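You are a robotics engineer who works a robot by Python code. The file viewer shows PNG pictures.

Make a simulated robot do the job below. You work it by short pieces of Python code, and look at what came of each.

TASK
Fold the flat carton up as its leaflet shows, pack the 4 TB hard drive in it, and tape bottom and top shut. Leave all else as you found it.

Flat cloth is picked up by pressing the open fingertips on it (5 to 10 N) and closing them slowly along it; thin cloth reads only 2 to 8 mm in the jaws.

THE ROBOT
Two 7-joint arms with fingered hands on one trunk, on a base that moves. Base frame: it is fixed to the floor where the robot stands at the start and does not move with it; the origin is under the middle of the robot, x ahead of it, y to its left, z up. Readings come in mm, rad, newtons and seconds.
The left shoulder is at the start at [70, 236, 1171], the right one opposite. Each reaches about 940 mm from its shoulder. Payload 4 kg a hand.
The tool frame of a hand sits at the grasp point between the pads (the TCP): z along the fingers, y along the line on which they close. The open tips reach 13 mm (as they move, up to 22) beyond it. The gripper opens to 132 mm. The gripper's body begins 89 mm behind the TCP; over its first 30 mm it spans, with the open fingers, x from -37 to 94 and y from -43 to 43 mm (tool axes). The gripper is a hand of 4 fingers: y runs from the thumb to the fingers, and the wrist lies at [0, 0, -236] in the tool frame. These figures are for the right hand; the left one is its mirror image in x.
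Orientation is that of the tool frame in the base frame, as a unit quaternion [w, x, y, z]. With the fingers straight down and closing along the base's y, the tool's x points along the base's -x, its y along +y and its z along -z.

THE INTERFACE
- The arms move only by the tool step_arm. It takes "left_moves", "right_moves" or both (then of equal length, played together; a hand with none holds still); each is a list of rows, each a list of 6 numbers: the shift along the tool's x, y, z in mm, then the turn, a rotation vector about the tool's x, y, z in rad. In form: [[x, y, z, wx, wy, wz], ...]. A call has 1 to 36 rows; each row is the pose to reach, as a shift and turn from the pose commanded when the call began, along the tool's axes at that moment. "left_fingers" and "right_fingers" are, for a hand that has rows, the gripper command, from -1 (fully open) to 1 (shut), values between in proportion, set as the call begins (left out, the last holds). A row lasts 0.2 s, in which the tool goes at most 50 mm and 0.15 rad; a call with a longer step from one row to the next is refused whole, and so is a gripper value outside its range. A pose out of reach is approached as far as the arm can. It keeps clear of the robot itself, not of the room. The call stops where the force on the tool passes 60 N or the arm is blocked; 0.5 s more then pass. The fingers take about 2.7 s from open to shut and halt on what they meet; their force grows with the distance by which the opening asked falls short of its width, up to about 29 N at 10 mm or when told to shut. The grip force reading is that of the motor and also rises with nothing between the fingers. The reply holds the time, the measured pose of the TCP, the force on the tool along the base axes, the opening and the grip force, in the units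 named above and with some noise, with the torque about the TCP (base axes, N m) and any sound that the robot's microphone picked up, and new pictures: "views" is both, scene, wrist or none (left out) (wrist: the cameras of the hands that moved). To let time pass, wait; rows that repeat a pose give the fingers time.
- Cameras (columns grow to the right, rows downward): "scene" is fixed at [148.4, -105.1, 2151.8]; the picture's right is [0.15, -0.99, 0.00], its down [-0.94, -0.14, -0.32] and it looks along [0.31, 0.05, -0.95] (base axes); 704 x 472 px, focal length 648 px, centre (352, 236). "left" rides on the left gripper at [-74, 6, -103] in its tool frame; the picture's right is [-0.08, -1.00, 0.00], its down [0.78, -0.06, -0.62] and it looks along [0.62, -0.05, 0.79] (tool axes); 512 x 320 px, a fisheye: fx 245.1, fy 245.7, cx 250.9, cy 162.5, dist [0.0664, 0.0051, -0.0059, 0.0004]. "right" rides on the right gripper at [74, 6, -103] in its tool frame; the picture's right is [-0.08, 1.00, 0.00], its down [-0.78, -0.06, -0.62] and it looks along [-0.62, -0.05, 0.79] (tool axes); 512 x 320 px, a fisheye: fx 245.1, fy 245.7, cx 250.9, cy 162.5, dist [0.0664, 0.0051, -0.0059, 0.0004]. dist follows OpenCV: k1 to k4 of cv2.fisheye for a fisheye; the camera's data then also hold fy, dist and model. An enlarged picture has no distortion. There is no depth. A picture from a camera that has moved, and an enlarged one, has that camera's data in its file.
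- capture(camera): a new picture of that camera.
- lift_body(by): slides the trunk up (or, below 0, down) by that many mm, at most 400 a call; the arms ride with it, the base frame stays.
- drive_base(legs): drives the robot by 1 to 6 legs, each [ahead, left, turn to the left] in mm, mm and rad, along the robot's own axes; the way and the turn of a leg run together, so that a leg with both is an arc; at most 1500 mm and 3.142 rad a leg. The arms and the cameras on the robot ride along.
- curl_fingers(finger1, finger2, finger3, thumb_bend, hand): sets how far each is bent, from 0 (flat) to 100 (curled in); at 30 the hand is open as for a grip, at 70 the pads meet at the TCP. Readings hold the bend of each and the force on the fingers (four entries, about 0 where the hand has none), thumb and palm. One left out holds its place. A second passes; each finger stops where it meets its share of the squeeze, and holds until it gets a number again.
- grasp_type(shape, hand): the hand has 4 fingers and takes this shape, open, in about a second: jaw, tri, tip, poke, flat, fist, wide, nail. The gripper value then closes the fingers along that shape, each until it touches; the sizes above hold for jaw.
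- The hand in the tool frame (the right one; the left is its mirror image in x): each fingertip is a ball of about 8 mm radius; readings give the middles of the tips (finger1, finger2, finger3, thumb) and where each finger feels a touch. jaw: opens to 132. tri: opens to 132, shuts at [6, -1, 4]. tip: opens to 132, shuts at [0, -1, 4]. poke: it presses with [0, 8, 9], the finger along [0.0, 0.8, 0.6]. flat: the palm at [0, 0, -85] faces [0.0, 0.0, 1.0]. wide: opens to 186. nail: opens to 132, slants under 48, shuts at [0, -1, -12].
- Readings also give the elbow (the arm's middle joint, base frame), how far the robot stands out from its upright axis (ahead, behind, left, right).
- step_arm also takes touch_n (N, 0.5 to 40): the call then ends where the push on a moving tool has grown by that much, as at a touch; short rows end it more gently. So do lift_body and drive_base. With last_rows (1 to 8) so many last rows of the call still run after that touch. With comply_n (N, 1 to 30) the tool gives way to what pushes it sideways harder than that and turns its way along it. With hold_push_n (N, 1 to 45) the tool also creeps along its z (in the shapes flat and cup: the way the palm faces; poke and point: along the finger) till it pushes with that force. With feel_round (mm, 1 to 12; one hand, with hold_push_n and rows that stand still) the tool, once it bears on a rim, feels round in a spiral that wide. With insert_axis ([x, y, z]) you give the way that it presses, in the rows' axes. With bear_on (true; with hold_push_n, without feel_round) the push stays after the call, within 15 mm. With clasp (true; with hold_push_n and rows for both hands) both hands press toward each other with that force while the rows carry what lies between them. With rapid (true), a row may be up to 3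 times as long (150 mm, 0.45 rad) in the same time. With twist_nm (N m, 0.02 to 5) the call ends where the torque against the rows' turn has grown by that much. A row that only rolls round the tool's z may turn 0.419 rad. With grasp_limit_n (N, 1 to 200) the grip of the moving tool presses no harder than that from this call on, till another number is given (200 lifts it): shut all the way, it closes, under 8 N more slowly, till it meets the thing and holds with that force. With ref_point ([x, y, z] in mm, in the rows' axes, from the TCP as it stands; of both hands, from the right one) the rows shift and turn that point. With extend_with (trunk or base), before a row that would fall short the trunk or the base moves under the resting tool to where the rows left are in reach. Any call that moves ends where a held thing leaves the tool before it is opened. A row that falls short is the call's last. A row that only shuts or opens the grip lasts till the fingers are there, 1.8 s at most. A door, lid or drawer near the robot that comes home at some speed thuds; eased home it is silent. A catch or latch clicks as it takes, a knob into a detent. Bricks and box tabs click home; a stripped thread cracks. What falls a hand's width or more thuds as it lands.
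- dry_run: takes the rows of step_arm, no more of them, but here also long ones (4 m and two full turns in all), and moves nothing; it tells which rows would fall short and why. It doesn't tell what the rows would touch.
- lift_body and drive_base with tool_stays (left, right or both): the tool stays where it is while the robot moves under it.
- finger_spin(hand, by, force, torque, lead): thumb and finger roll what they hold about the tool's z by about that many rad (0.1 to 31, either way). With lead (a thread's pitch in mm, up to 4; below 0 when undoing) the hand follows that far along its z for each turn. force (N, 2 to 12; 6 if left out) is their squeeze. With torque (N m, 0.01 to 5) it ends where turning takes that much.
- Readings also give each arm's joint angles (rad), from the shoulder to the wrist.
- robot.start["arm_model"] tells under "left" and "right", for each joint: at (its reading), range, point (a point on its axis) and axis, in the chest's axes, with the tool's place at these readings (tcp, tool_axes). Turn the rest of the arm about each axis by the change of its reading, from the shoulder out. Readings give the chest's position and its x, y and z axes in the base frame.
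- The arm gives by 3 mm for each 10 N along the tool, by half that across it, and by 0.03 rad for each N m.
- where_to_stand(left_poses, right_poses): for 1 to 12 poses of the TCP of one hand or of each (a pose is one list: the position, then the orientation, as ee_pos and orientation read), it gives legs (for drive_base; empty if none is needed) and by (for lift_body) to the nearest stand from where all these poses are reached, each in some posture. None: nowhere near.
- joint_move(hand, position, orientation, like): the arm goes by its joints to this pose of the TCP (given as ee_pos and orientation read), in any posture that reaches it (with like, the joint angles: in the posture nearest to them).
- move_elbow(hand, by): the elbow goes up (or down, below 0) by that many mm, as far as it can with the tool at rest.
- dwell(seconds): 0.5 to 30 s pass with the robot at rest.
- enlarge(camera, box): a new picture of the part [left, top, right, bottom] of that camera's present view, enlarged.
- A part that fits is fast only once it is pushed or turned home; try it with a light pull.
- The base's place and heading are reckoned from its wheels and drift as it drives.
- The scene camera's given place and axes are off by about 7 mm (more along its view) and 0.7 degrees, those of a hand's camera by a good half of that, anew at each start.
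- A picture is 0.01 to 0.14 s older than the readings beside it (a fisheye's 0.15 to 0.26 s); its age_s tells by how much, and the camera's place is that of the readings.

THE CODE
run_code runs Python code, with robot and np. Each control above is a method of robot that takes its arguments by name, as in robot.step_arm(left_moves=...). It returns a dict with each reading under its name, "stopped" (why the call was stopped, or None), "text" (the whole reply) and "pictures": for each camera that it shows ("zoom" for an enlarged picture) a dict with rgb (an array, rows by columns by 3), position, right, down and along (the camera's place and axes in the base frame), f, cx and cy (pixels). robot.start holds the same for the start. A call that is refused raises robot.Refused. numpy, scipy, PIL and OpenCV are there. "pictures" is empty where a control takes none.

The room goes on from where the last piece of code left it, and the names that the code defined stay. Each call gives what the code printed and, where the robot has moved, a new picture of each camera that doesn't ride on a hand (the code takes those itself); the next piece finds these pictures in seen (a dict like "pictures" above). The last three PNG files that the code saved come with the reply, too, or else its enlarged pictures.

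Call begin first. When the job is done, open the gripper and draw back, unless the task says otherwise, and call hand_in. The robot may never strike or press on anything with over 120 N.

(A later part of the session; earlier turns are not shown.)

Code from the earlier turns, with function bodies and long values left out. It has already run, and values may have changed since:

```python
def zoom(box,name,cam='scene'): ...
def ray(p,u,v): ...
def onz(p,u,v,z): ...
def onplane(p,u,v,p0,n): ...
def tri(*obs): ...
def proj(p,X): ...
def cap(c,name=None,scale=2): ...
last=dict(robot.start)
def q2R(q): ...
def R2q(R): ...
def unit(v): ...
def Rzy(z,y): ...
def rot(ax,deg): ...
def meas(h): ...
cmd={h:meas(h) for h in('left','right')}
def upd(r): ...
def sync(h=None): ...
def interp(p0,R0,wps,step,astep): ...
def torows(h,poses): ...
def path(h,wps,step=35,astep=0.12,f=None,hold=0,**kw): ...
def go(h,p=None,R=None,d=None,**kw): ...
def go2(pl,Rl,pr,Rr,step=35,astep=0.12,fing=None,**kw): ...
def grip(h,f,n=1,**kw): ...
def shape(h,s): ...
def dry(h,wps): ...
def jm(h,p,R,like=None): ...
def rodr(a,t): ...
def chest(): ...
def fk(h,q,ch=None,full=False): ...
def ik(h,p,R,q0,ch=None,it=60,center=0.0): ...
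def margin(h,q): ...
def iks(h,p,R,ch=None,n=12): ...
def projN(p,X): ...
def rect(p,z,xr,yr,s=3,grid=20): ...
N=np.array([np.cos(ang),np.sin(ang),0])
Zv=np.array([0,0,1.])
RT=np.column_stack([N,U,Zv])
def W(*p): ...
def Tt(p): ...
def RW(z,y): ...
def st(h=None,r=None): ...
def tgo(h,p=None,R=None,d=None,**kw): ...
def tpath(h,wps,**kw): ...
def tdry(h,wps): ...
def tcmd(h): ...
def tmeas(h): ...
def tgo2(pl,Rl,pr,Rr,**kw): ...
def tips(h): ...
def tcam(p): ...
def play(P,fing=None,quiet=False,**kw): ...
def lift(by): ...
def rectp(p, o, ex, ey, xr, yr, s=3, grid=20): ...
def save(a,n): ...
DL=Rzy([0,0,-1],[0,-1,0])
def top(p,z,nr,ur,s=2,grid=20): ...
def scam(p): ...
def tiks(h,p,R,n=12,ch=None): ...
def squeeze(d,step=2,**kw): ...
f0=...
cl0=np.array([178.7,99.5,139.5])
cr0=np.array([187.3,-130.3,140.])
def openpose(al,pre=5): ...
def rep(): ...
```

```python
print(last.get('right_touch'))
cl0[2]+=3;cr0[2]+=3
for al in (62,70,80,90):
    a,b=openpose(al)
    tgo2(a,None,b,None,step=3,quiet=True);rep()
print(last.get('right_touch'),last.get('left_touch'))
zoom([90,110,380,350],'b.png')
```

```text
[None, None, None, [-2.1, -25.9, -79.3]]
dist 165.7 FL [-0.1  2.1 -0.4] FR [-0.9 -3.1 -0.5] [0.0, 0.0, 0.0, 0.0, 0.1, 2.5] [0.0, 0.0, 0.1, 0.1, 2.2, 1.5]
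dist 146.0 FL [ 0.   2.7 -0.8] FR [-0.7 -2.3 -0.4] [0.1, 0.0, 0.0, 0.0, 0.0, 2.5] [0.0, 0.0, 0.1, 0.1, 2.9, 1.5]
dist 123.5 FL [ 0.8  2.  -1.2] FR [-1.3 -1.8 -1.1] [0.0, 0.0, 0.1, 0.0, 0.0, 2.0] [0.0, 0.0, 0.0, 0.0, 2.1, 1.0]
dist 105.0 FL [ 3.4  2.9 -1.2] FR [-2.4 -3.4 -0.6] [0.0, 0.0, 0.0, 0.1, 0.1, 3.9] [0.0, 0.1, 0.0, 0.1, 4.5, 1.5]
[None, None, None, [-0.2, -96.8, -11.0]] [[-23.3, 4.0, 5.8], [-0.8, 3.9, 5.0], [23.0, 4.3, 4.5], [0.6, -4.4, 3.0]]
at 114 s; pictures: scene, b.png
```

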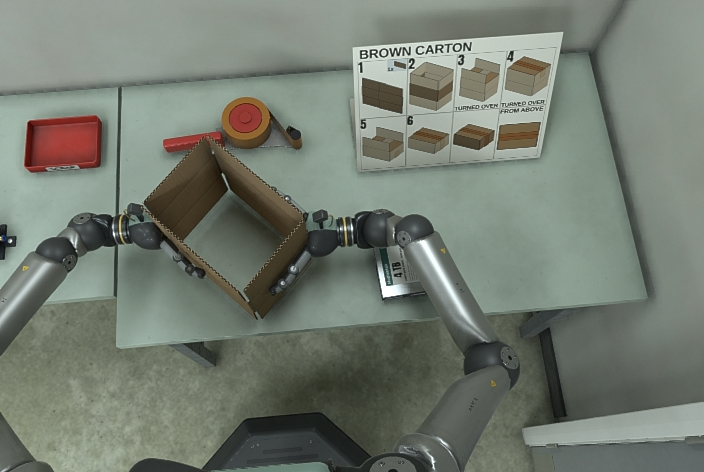

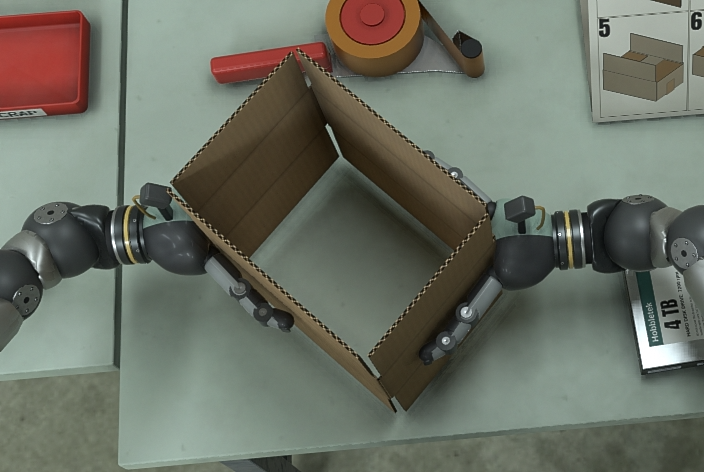

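```python
def corners(z=275):
    S=scam(cap('scene'));save(top(S,z,(-40,400),(-260,260),s=2),'a.png');return S
cl0[2]-=2;cr0[2]-=2
for al in (85,75,65,55):
    a,b=openpose(al)
    tgo2(a,None,b,None,step=3,quiet=True);rep()
S=corners()
```

```text
dist 114.7 FL [ 0.8  1.6 -0.6] FR [ 0.1 -1.3 -1.1] [0.0, 0.0, 0.0, 0.0, 0.4, 1.2] [0.0, 0.1, 0.1, 0.0, 0.5, 0.7]
dist 137.3 FL [-0.2  1.   0. ] FR [ 0.7 -0.4 -0.6] [0.1, 0.0, 0.1, 0.1, 0.1, 0.4] [0.1, 0.0, 0.0, 0.0, 0.1, 0.4]
dist 156.7 FL [-0.2  0.1 -0.1] FR [ 0.7 -0.9  0.1] [0.0, 0.1, 0.1, 0.0, 0.0, 0.0] [0.1, 0.0, 0.1, 0.1, 0.0, 0.1]
dist 173.0 FL [-0.2  0.8  1.2] FR [-0.2  0.7 -0.3] [0.1, 0.0, 0.0, 0.0, 0.0, 0.1] [0.0, 0.0, 0.1, 0.0, 0.0, 0.0]
at 119 s; pictures: scene, a.png
```

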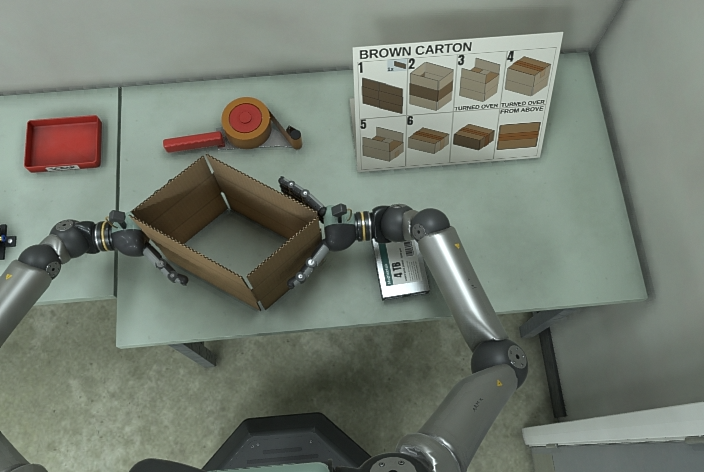

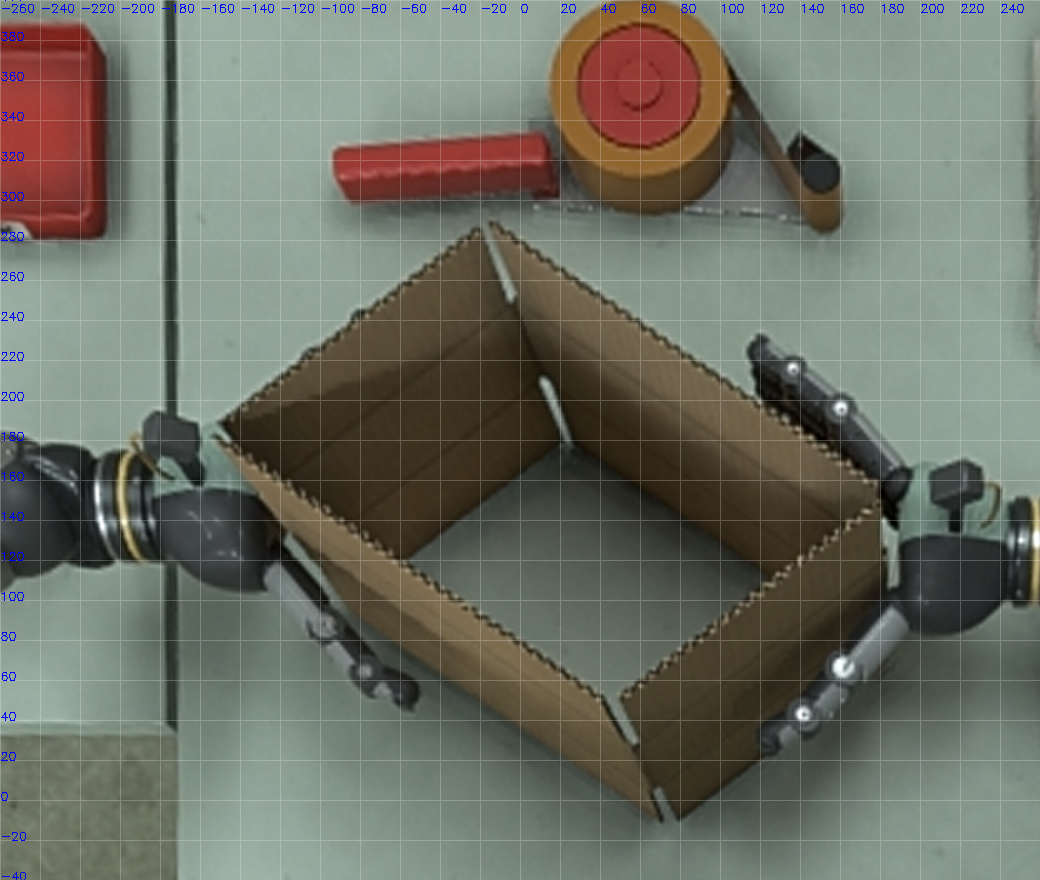

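```python
tgo2([186,200,139],None,[153,-232,139],None,step=15)
shape('left','jaw');shape('right','jaw')
play({h:[cmd[h]]*3 for h in cmd},{'left':0.85,'right':0.85})
print(tips('left'),tips('right'))
Lc=tcam(cap('left','b.png'));Rc=tcam(cap('right','c.png'))
S=corners(187)
```

```text
left p [185.3 200.7 139. ] z [ 0.01 -1.   -0.  ] y [1.   0.01 0.  ] F [0.3 0.3 0. ] T [-0.02  0.03 -0.01] gap 185.4 gf 0.0 ff [0.0, 0.1, 0.0, 0.0, 0.0, 0.0] q [ 1.09  1.03 -1.45  1.29 -0.24  1.31  2.53]
right p [ 153.7 -231.4  139.3] z [-0.01  1.   -0.  ] y [ 1.    0.01 -0.  ] F [0.  0.2 0.5] T [0.01 0.01 0.01] gap 184.8 gf 0.1 ff [0.0, 0.0, 0.0, 0.0, 0.0, 0.0] q [ 0.82  0.96 -0.88  1.3  -1.08  1.14  1.95]
left p [185.4 200.2 139. ] z [ 0. -1. -0.] y [1. 0. 0.] F [0.5 0.3 0. ] T [ 0.01 -0.01 -0.01] gap 10.8 gf 0.0 ff [0.0, 0.1, 0.0, 0.1, 0.0, 0.1] q [ 1.09  1.03 -1.45  1.29 -0.24  1.31  2.53]
right p [ 153.9 -231.6  139.4] z [-0.01  1.   -0.  ] y [ 1.    0.01 -0.  ] F [-0.   1.2  0.2] T [ 0.04 -0.07  0.01] gap 11.3 gf 0.1 ff [0.1, 0.1, 0.0, 0.0, 0.0, 0.0] q [ 0.82  0.96 -0.88  1.3  -1.08  1.14  1.95]
[[197.5 195.  162.9]
 [197.4 195.  139.6]
 [196.9 195.  116.3]
 [170.8 196.9 138.8]] [[ 166.2 -226.6  162.6]
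 [ 166.4 -226.3  139.1]
 [ 165.6 -226.6  116.7]
 [ 139.9 -228.7  139.3]]
at 126 s; pictures: scene, b.png, c.png, a.png
```

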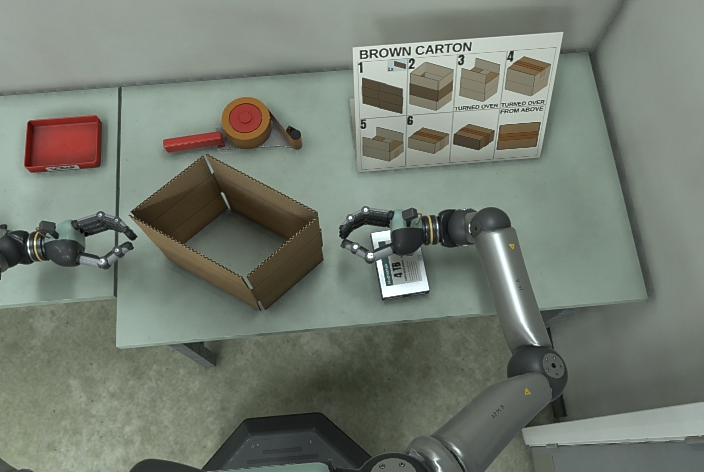

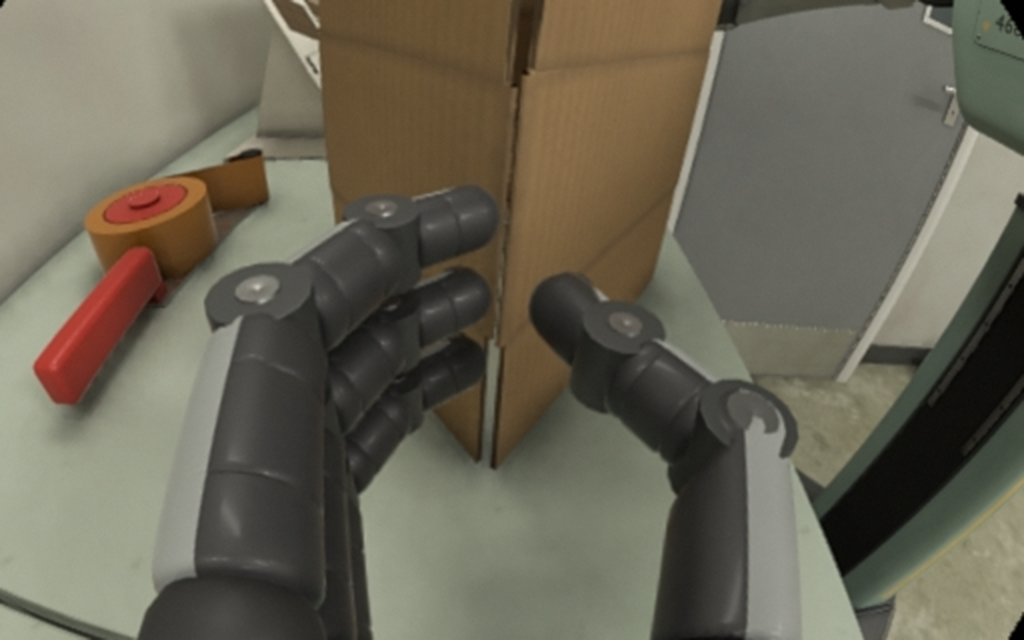

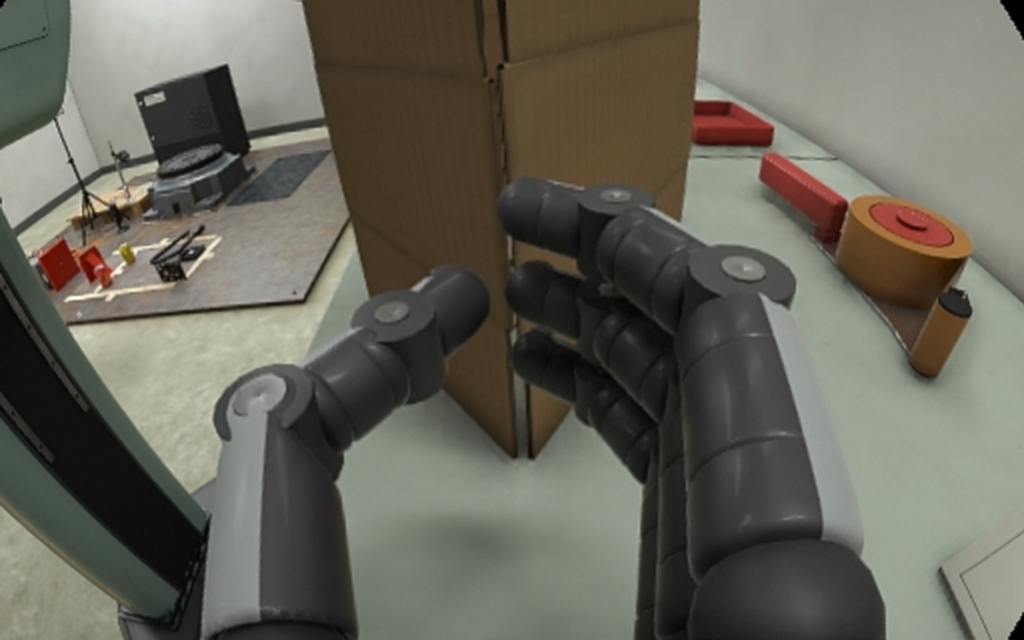

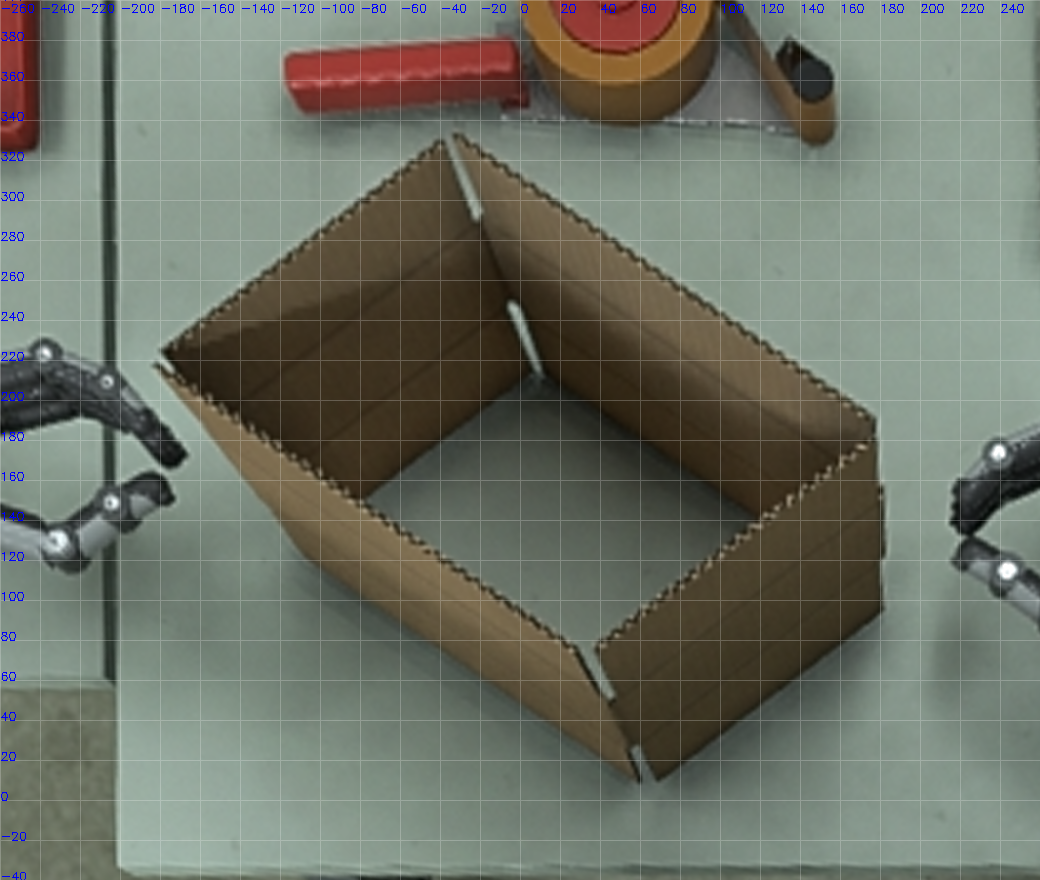

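```python
cL=onz(Lc,243,232,0);cR=onz(Rc,262,229,0);print(cL,cR,np.linalg.norm(cL-cR))
tgo2([cL[0]+1,cL[1]+22,139],None,[cR[0]+1,cR[1]-22,139],None,step=10)
for i in range(3): squeeze(6,step=3)
Lc=tcam(cap('left','b.png'));Rc=tcam(cap('right','c.png'))
```

```text
[182.178 149.473   0.   ] [ 153.53  -178.563    0.   ] 329.2845620107092
left p [183.3 171.9 139.5] z [ 0. -1. -0.] y [1. 0. 0.] F [ 0.1 -0.2  0. ] T [ 0.01 -0.    0.04] gap 10.1 gf 0.1 ff [0.1, 0.0, 0.1, 0.1, 0.0, 0.1] q [ 1.11  1.03 -1.51  1.36 -0.1   1.24  2.64]
right p [ 154.7 -198.6  138.7] z [-0.01  1.   -0.  ] y [ 1.    0.01 -0.  ] F [-0.5  0.2 -0.6] T [-0.    0.02 -0.03] gap 10.7 gf 0.1 ff [0.1, 0.0, 0.1, 0.1, 0.1, 0.0] q [ 0.77  0.93 -0.82  1.38 -1.    1.06  2.04]
dist 359.7 FL [-0.2  0.3 -0.4] FR [ 0.5  0.9 -0.5] [0.0, 0.0, 0.0, 0.1, 0.0, 0.0] [0.1, 0.0, 0.0, 0.0, 0.1, 0.1]
dist 350.3 FL [ 0.6  0.3 -1. ] FR [0.  0.1 0. ] [0.1, 0.1, 0.2, 0.0, 0.0, 0.1] [0.3, 0.0, 0.3, 0.0, 0.2, 0.0]
dist 337.1 FL [-0.1  0.5  0. ] FR [ 0.2 -0.6  0.1] [0.5, 0.2, 0.3, 0.0, 0.5, 0.0] [0.1, 0.0, 0.1, 0.0, 1.1, 0.1]
at 130 s; pictures: scene, b.png, c.png
```

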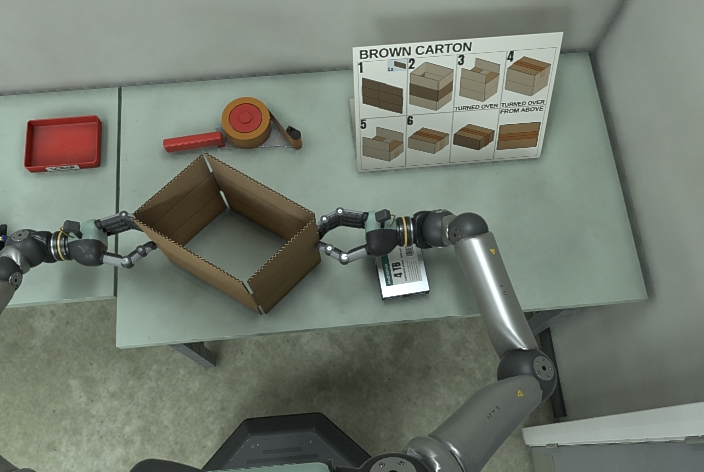

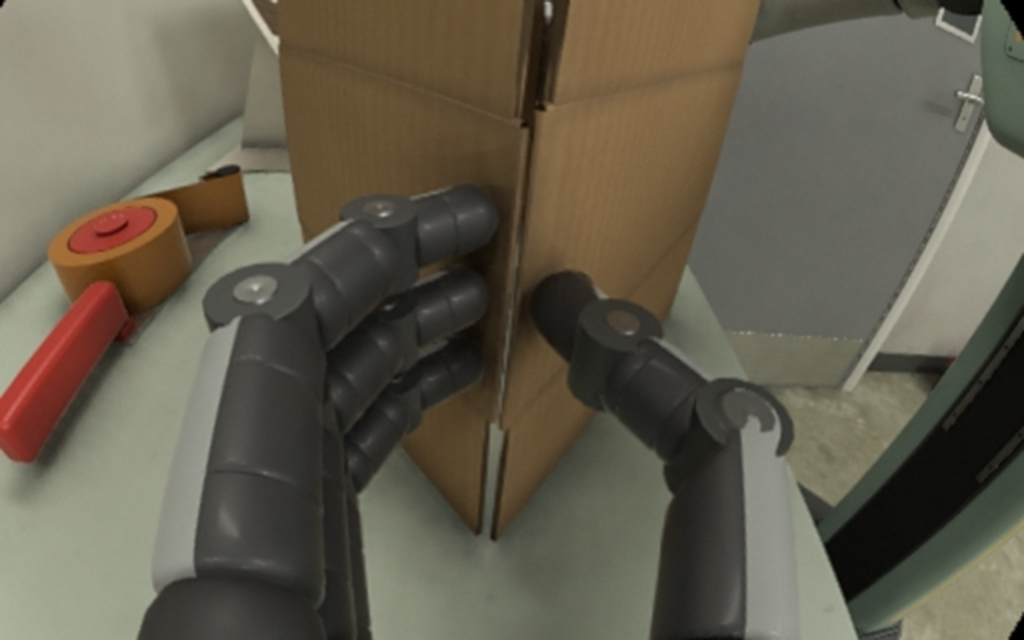

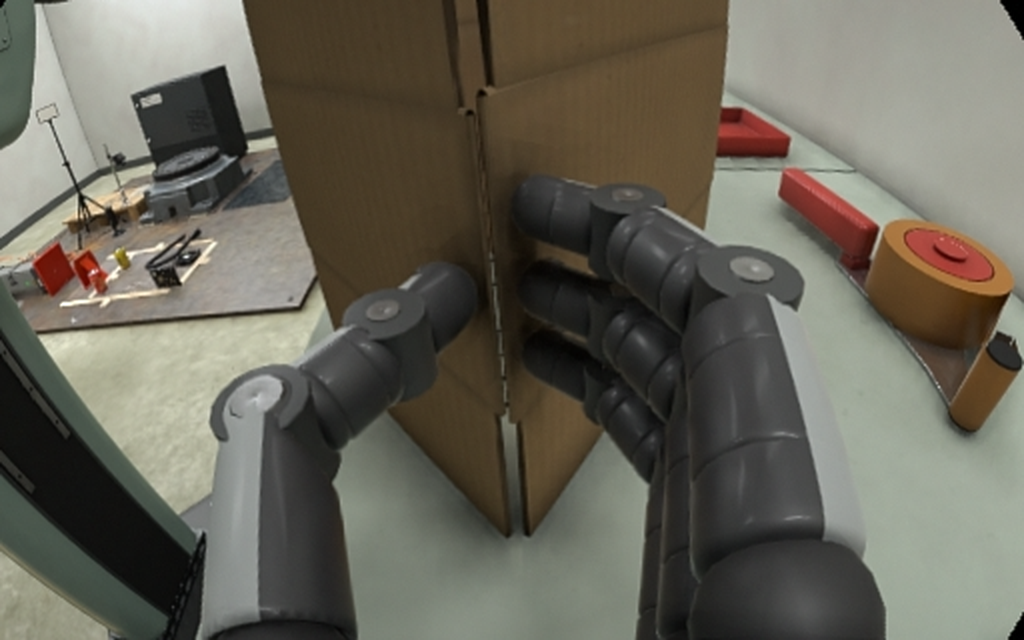

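```python
def groove(dist,dn,c=(175,-13),z=141):
    du=np.sqrt(dist**2-dn**2)
    tgo2([c[0]+dn/2,c[1]+du/2,z],None,[c[0]-dn/2,c[1]-du/2,z],None,step=4,quiet=True);rep()
for d,dn in((315,38),(285,46),(256,52)):groove(d,dn)
S=scam(cap('scene'));save(top(S,275,(-40,400),(-260,260),s=2),'b.png')
for d,dn in((285,46),(315,40),(335,38)):groove(d,dn,z=140)
S=corners(275)
```

```text
dist 315.7 FL [-0.6  0.9  0.5] FR [-0.5 -1.7 -0.1] [0.4, 0.6, 0.4, 0.0, 1.0, 0.1] [0.3, 0.1, 0.5, 0.1, 0.7, 0.0]
dist 283.8 FL [ 0.2  2.2 -0.5] FR [-0.5 -1.5 -0.5] [1.1, 0.3, 0.5, 0.0, 1.3, 0.0] [0.0, 0.0, 1.2, 0.0, 1.3, 0.0]
dist 253.5 FL [ 0.9  1.6 -0.1] FR [-0.1 -1.7 -0.3] [1.3, 0.0, 0.1, 0.0, 0.0, 0.0] [0.1, 0.1, 0.8, 0.0, 0.9, 0.1]
dist 281.4 FL [0.9 0.2 0. ] FR [-0.  -1.   0.5] [0.2, 0.0, 0.0, 0.0, 0.2, 0.0] [0.1, 0.0, 0.0, 0.0, 0.4, 0.0]
dist 313.3 FL [-0.5  0.4  0.2] FR [0.2 0.  0. ] [0.0, 0.1, 0.0, 0.0, 0.0, 0.1] [0.1, 0.0, 0.0, 0.0, 0.0, 0.1]
dist 333.0 FL [ 0.9 -0.2 -0.6] FR [ 0.6 -0.2 -0.1] [0.1, 0.1, 0.0, 0.0, 0.0, 0.0] [0.0, 0.0, 0.0, 0.0, 0.0, 0.1]
at 137 s; pictures: scene, b.png, a.png
```

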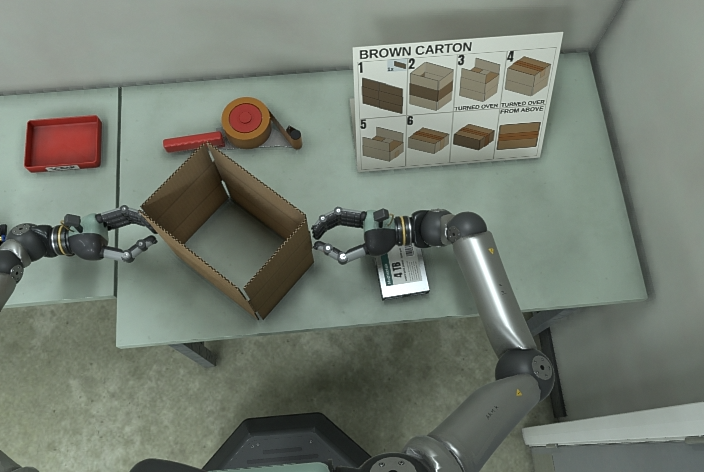

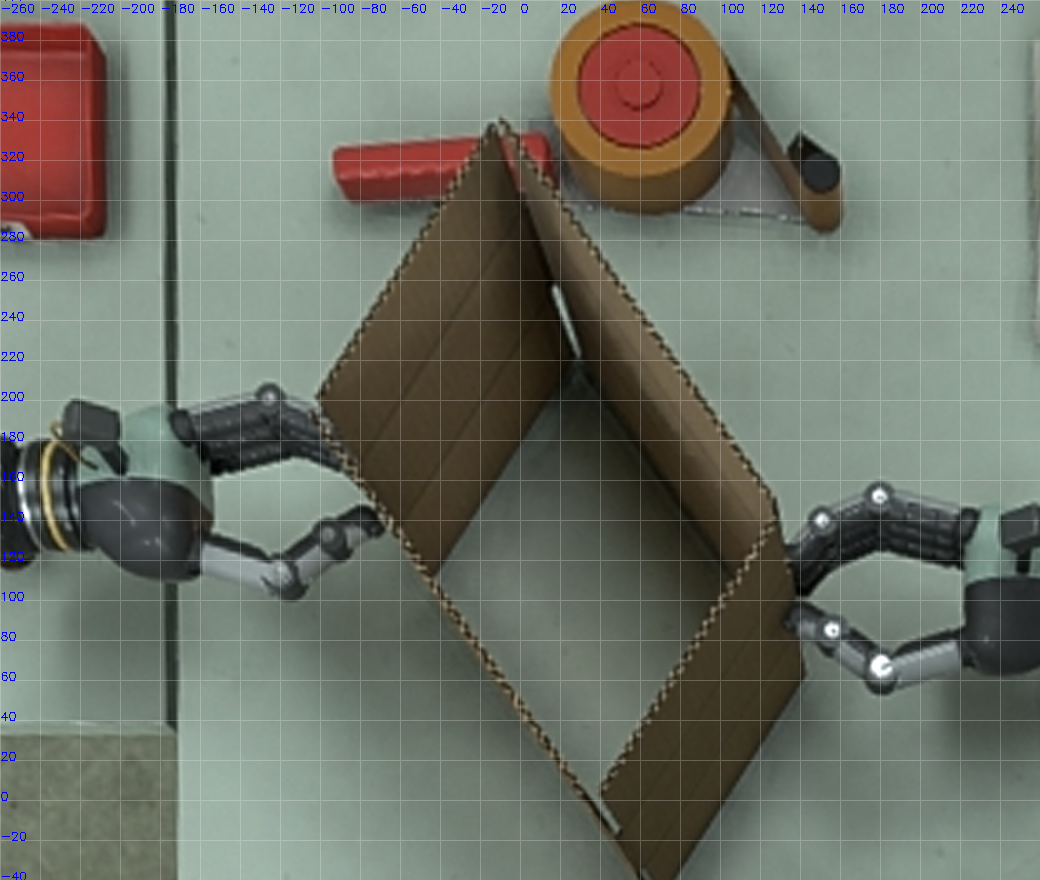

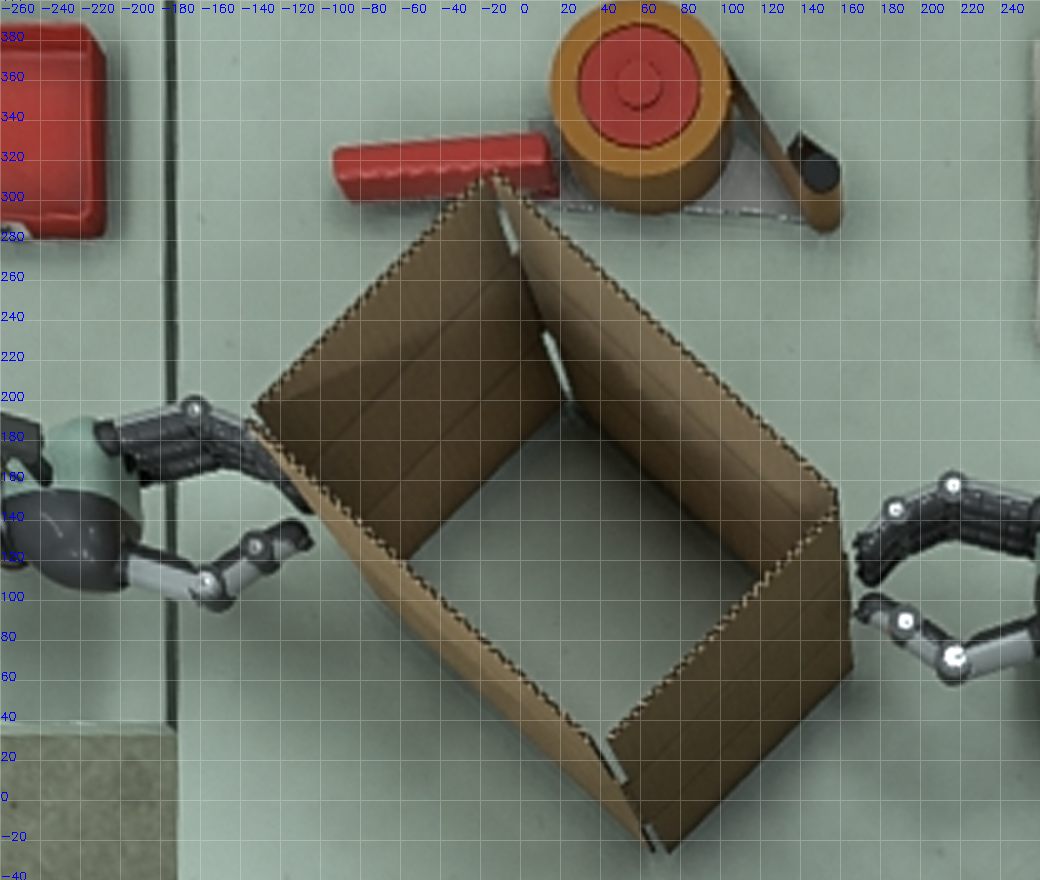

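```python
tgo2([200,260,200],None,[150,-290,200],None,step=20,quiet=True)
lift(200)
C=np.array([171.5,-12,0]);t=unit([0.688,0.726,0]);s=np.cross(t,Zv)
def flap_pose(side,phi,tilt,C,t,HZ,r=62,off=22,half=119):
    # side=-1: end at -t (right hand), +1: end at +t (left hand)
    s=np.cross(t,Zv);inw=-side*t;ph=np.radians(phi);d=9.7
    ball=C+side*half*t+off*s+inw*(r*np.sin(ph)-d*np.cos(ph))+Zv*(HZ+r*np.cos(ph)+d*np.sin(ph))
    R=Rzy(-Zv*np.cos(np.radians(tilt))+inw*np.sin(np.radians(tilt)),inw)
    return ball-R@np.array([0,8,5.]),R
cp,cR_=chest()
for dn in(0,80):
  ch=(cp+N*dn,cR_)
  for h,side in(('right',-1),('left',1)):
    for phi,tilt in((-15,30),(112,12)):
        p,R=flap_pose(side,phi,tilt,C,t,187)
        print(dn,h,phi,p.round(0),tiks(h,p,R,ch=ch,n=8)[:1])
```

```text
chest [-391.  -22.  572.]
0 right -15 [  82. -139.  245.] [(0.26, array([ 1.26,  0.96, -1.4 ,  2.25, -1.11, -0.39,  1.89]), array([-109., -524.,  510.]))]
0 right 112 [142. -76. 176.] [(0.31, array([ 1.52,  0.45, -1.78,  1.71, -1.16, -0.17,  1.99]), array([   1., -380.,  548.]))]
0 left -15 [293.  85. 245.] [(0.16, array([ 1.28, -0.1 ,  0.41,  0.23, -0.11, -1.85, -2.17]), array([ 17., 193., 502.]))]
0 left 112 [233.  21. 176.] [(0.3, array([ 1.6 ,  0.02, -2.09,  0.82, -1.17,  0.58,  0.11]), array([ 24., 194., 566.]))]
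80 right -15 [  82. -139.  245.] []
80 right 112 [142. -76. 176.] [(0.24, array([ 1.47,  0.51, -1.75,  1.99, -1.23, -0.3 ,  2.2 ]), array([  71., -399.,  536.]))]
80 left -15 [293.  85. 245.] []
80 left 112 [233.  21. 176.] [(0.33, array([ 1.62,  0.26, -1.96,  1.35, -1.14,  0.32,  0.37]), array([ 99., 273., 578.]))]
at 143 s; pictures: scene
```

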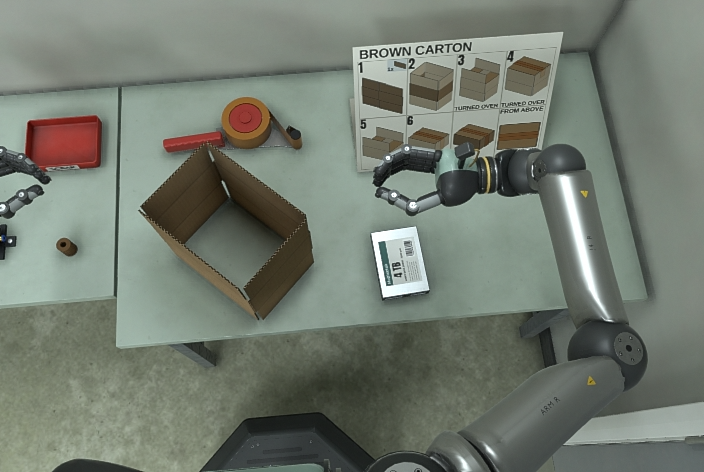

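```python
Rp=Rzy([0,0,-1],s)   # fingers inside the box, camera toward -t
pp=C-85.5*s
for q in tiks('left',pp+[0,0,250],Rp,n=6)[:2]:print(q)
for q in tiks('left',C+[-85.5,0,250],rot([0,0,1],43.5)@Rp,n=6)[:2]:print(q)
Rp2=Rzy([0,0,-1],-s)
for q in tiks('left',pp+[0,0,250],Rp2,n=6)[:2]:print('b',q)
for q in tiks('left',C+[-85.5,0,250],rot([0,0,1],43.5)@Rp2,n=6)[:2]:print('b',q)
st()
r=tdry('left',[(pp+[0,0,340],Rp),(pp+[0,0,250],Rp),(C+[-85.5,0,250],rot([0,0,1],43.5)@Rp)])
```

```text
(0.2, array([ 1.81,  0.34, -1.92,  1.75, -1.26,  0.17,  2.22]), array([  7., 300., 642.]))
(0.03, array([ 2.13,  0.02, -2.33,  1.81, -0.74,  0.39, -2.97]), array([-18., 197., 738.]))
left p [199.9 260.8 399.5] z [ 0. -1. -0.] y [1. 0. 0.] F [ 0.1 -0.2 -0.3] T [ 0.03 -0.01 -0.01] gap 9.3 gf 0.1 ff [0.0, 0.1, 0.0, 0.0, 0.0, 0.0] q [ 1.25  1.09 -1.5   1.2  -0.31  1.45  2.58]
right p [ 152.2 -289.7  399.9] z [-0.01  1.   -0.  ] y [ 1.    0.01 -0.  ] F [-0.2  0.4  0.4] T [-0.    0.03 -0.03] gap 11.8 gf 0.1 ff [0.0, 0.0, 0.1, 0.1, 0.0, 0.1] q [ 0.99  1.08 -0.99  1.29 -1.14  1.28  1.97]
every row is in reach
left fingertips at the last pose, as now bent (base frame): [[450.0, 131.0, 1046.0], [445.0, 153.0, 1046.0], [439.0, 175.0, 1045.0], [417.0, 146.0, 1047.0]]
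at 143 s; pictures: scene
```

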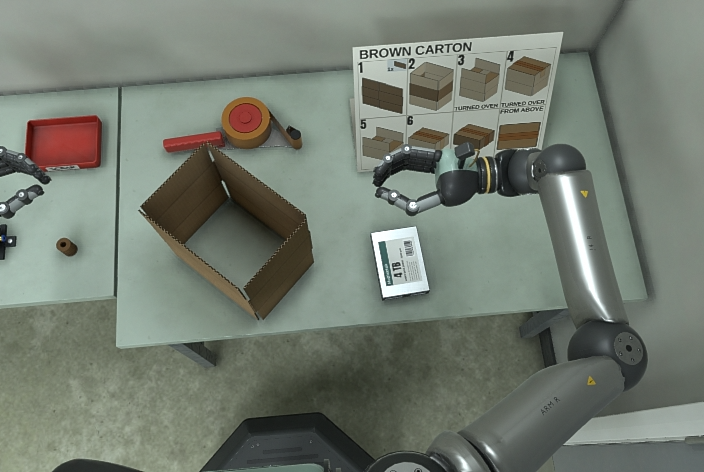

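```python
tgo('left',pp+[0,0,340],Rp,f=0.3)
tgo('left',pp+[0,0,250],Rp,step=15,touch_n=5)
grip('left',1,n=4,grasp_limit_n=14)
Lc=tcam(cap('left','b.png'))
if last['left_finger_gap']>0.5:
    C2=np.array([170,-20,0.])
    wps=[]
    for i in range(1,11):
        Rr=rot([0,0,1],43.5*i/10);c=C+(C2-C)*i/10
        wps.append((c+Rr@(pp-C)+[0,0,250.5],Rr@Rp))
    tpath('left',wps)
    grip('left',0.3,n=3)
    tgo('left',d=[0,0,80],step=20)
    S=corners(275)
```

```text
left p [109.3  46.9 343. ] z [-0.   -0.01 -1.  ] y [ 0.73 -0.69  0.  ] F [ 0.1 -0.3  0.5] T [0.   0.02 0.03] gap 44.6 gf 0.1 ff [0.0, 0.0, 0.0, 0.0, 0.0, 0.1] q [ 2.19  0.28 -2.14  1.83 -1.05  0.48  2.32]
  ! left err 4.2 0.008
left p [108.3  48.5 253.6] z [-0.   -0.01 -1.  ] y [ 0.73 -0.69  0.  ] F [-0.3  0.3  0.3] T [-0.03 -0.   -0.01] gap 44.6 gf 0.0 ff [0.0, 0.1, 0.0, 0.1, 0.0, 0.1] q [ 2.02  0.26 -2.21  1.82 -0.97  0.3   2.33]
left p [108.5  48.5 253.4] z [-0. -0. -1.] y [ 0.73 -0.69  0.  ] F [ 0.7 -0.3  0.8] T [ 0.01 -0.05 -0.05] gap 0.0 gf 13.8 ff [4.1, 4.0, 6.1, 0.0, 13.8, 0.0] q [ 2.02  0.26 -2.21  1.82 -0.97  0.3   2.33]
at 154 s; pictures: scene, b.png
```

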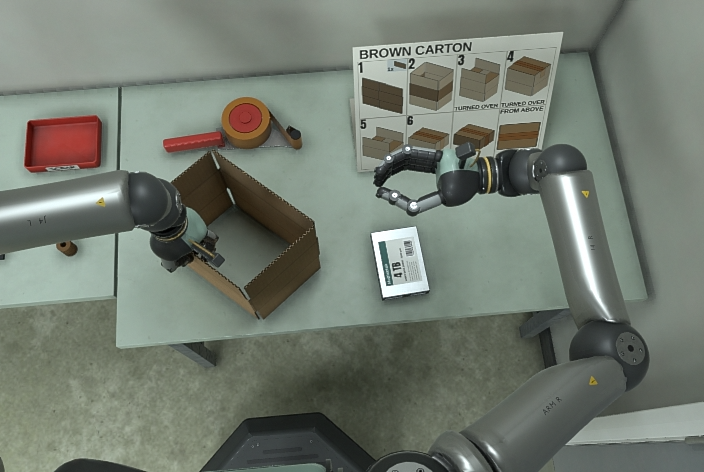

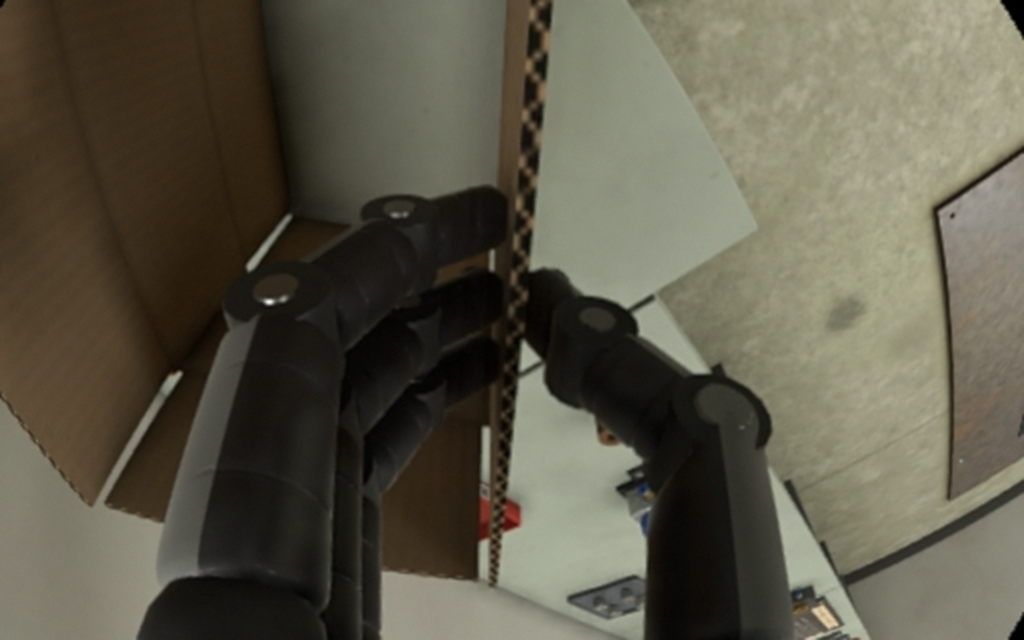

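```python
C2=np.array([170,-20,0.])
wps=[]
for i in range(1,11):
    Rr=rot([0,0,1],43.5*i/10);c=C+(C2-C)*i/10
    wps.append((c+Rr@(pp-C)+[0,0,250.5],Rr@Rp))
tpath('left',wps)
grip('left',0.3,n=3)
tgo('left',d=[0,0,80],step=20)
tgo('left',[150,190,340],DL)
S=corners(275)
```

```text
>> left hand out of reach, approached as far as the arm can: row 10 (row 10: joint 5, 7 at its end (1 is at the shoulder); short by 4.0 mm and 0.035 rad)
left p [ 83.4 -16.5 251.8] z [-0. -0. -1.] y [ 1.   -0.04 -0.  ] F [-0.1 -0.9  0.2] T [ 0.04 -0.01  0.05] gap 0.0 gf 14.0 ff [4.8, 4.0, 5.5, 0.1, 14.7, 0.0] q [ 1.66  0.23 -1.7   1.72 -1.45  0.07  3.03]
left p [ 83.7 -16.5 251.7] z [-0. -0. -1.] y [ 1.   -0.04 -0.  ] F [-0.7 -0.1  0.7] T [ 0.01 -0.    0.  ] gap 46.3 gf 0.0 ff [0.0, 0.1, 0.1, 0.0, 0.0, 0.0] q [ 1.66  0.23 -1.7   1.72 -1.44  0.07  3.03]
  ! left err 39.4 0.013
  >> left hand out of reach, approached as far as the arm can: row 3 (row 3: joint 5, 7 at its end (1 is at the shoulder); short by 21.0 mm and 0.017 rad)
left p [ 86.7 -15.3 292.6] z [-0.01  0.   -1.  ] y [ 1.   -0.05 -0.01] F [-0.1 -0.5 -0.7] T [ 0.   -0.03 -0.02] gap 46.1 gf 0.0 ff [0.0, 0.0, 0.0, 0.0, 0.1, 0.0] q [ 1.76  0.23 -1.69  1.73 -1.46  0.18  3.02]
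left p [149.3 187.2 339.4] z [ 0.   -0.01 -1.  ] y [-0.   -1.    0.01] F [ 1.1  0.  -0.1] T [-0.01  0.02 -0.04] gap 46.1 gf 0.1 ff [0.0, 0.0, 0.0, 0.1, 0.1, 0.0] q [ 2.18  0.57 -2.22  1.78 -1.16  0.42  1.13]
at 163 s; pictures: scene, a.png
```

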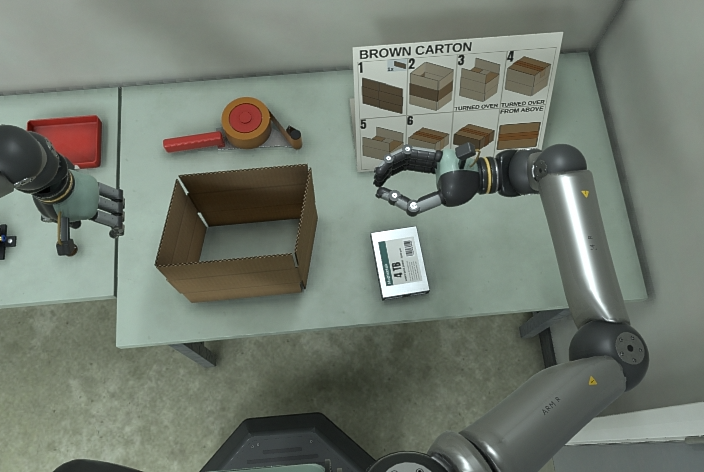

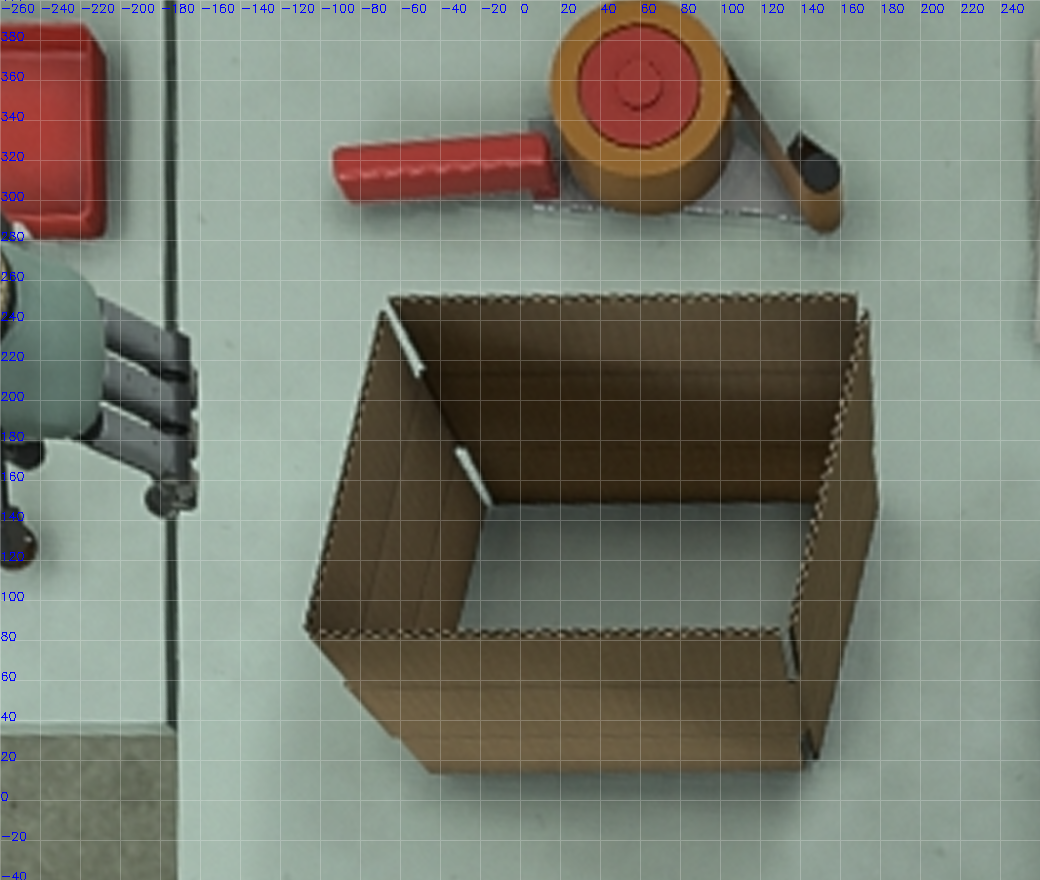

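```python
RN=Rzy([0,0,-1],[-1,0,0])
farc=np.array([251.5,-51.,0]);nearc=np.array([83.5,-13.,0])
pl=farc+[0,50,250];pr=nearc+[0,-50,250]
def shear(al,C=np.array([168,-25,0.])):
    a=np.radians(al);w=171*np.array([np.sin(a),-np.cos(a),0])
    return C+w/2+[0,50,250],C-w/2+[0,-50,250]
a,b=shear(122)
r1=tdry('left',[(pl+[0,0,80],RN),(pl,RN),(a,RN)])
r2=tdry('right',[([100,-200,340],Rzy([0,0.3,-1],[0.3,1,0])),(pr+[0,0,80],RN),(pr,RN),(b,RN)])
print(shear(77))
```

```text
every row is in reach
left fingertips at the last pose, as now bent (base frame): [[529.0, 281.0, 1043.0], [535.0, 258.0, 1043.0], [540.0, 236.0, 1043.0], [596.0, 273.0, 1045.0]]
every row is in reach
right fingertips at the last pose, as now bent (base frame): [[462.0, 22.0, 1043.0], [456.0, 44.0, 1043.0], [451.0, 67.0, 1043.0], [484.0, 51.0, 1045.0]]
(array([251.309,   5.767, 250.   ]), array([ 84.691, -55.767, 250.   ]))
at 163 s; pictures: scene
```

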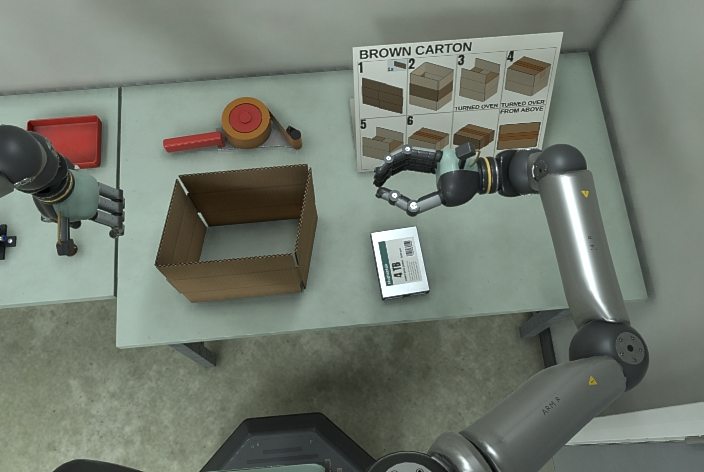

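```python
tgo('left',pl+[0,0,80],RN,f=0.3,quiet=True)
tpath('right',[([100,-200,340],Rzy([0,0.3,-1],[0.3,1,0])),(pr+[0,0,80],RN)],f=0.3)
tgo2(pl+[1,0,0],None,pr+[1,0,0],None,step=15,touch_n=5)
play({h:[cmd[h]]*4 for h in cmd},{'left':1,'right':1},grasp_limit_n=18)
C0=(farc+nearc)/2
def shear_to(a0,a1,Ca,Cb,n=8):
    P={'left':[],'right':[]}
    for i in range(1,n+1):
        a,b=shear(a0+(a1-a0)*i/n,Ca+(Cb-Ca)*i/n)
        P['left'].append((W(a),RT@RN));P['right'].append((W(b),RT@RN))
    play(P)
C1=np.array([168,-25,0.])
shear_to(77,122,C0,C1,12)
S=scam(cap('scene'));save(top(S,275,(-40,400),(-260,260),s=2),'b.png')
```

```text
right p [ 83.1 -61.7 329.6] z [-0.  0. -1.] y [-1.    0.01  0.  ] F [-0.3 -0.5  0. ] T [ 0.01 -0.    0.02] gap 46.9 gf 0.0 ff [0.1, 0.1, 0.1, 0.1, 0.0, 0.1] q [ 2.05  0.27 -1.95  1.86 -1.21  0.37  0.  ]
left p [254.1  -1.9 249.1] z [ 0. -0. -1.] y [-1.  0. -0.] F [ 1.2  0.5 -0.3] T [ 0.01 -0.02  0.  ] gap 46.1 gf 0.0 ff [0.0, 0.1, 0.0, 0.0, 0.1, 0.0] q [ 1.84 -0.07 -2.26  1.   -1.08  0.59 -0.44]
right p [ 84.3 -62.9 250.7] z [-0.  0. -1.] y [-1.    0.01  0.  ] F [-0.2 -0.4  0.2] T [ 0.    0.   -0.02] gap 46.9 gf 0.0 ff [0.0, 0.0, 0.0, 0.1, 0.0, 0.1] q [ 1.92  0.24 -2.04  1.84 -1.11  0.22  0.  ]
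left p [254.1  -2.  249.1] z [ 0. -0. -1.] y [-1.  0. -0.] F [ 0.2 -0.5  0.2] T [0.   0.05 0.02] gap 0.8 gf 18.4 ff [5.8, 4.3, 6.1, 0.0, 16.1, 0.1] q [ 1.84 -0.07 -2.26  1.   -1.08  0.59 -0.44]
right p [ 86.6 -63.2 249.9] z [-0.  0. -1.] y [-1.    0.01  0.  ] F [-0.2  1.3  0.2] T [-0.04 -0.   -0.01] gap 1.6 gf 17.7 ff [5.1, 4.5, 6.0, 0.0, 15.9, 0.0] q [ 1.92  0.24 -2.04  1.84 -1.11  0.22  0.  ]
left p [240.9  69.5 249.5] z [ 0. -0. -1.] y [-1. -0. -0.] F [ 0.2 -2.2  0.4] T [-0.01  0.01  0.08] gap 0.7 gf 17.8 ff [7.7, 4.0, 5.0, 0.0, 16.4, 0.0] q [ 1.88  0.14 -2.24  1.23 -1.06  0.49 -0.45]
right p [  95.3 -118.9  249.3] z [-0.  0. -1.] y [-1.  0.  0.] F [0.6 1.3 0.4] T [ 0.05 -0.    0.11] gap 0.9 gf 17.6 ff [3.9, 4.1, 7.4, 0.0, 15.7, 0.0] q [ 1.94  0.38 -2.09  1.88 -1.11  0.21 -0.11]
at 183 s; pictures: scene, b.png
```

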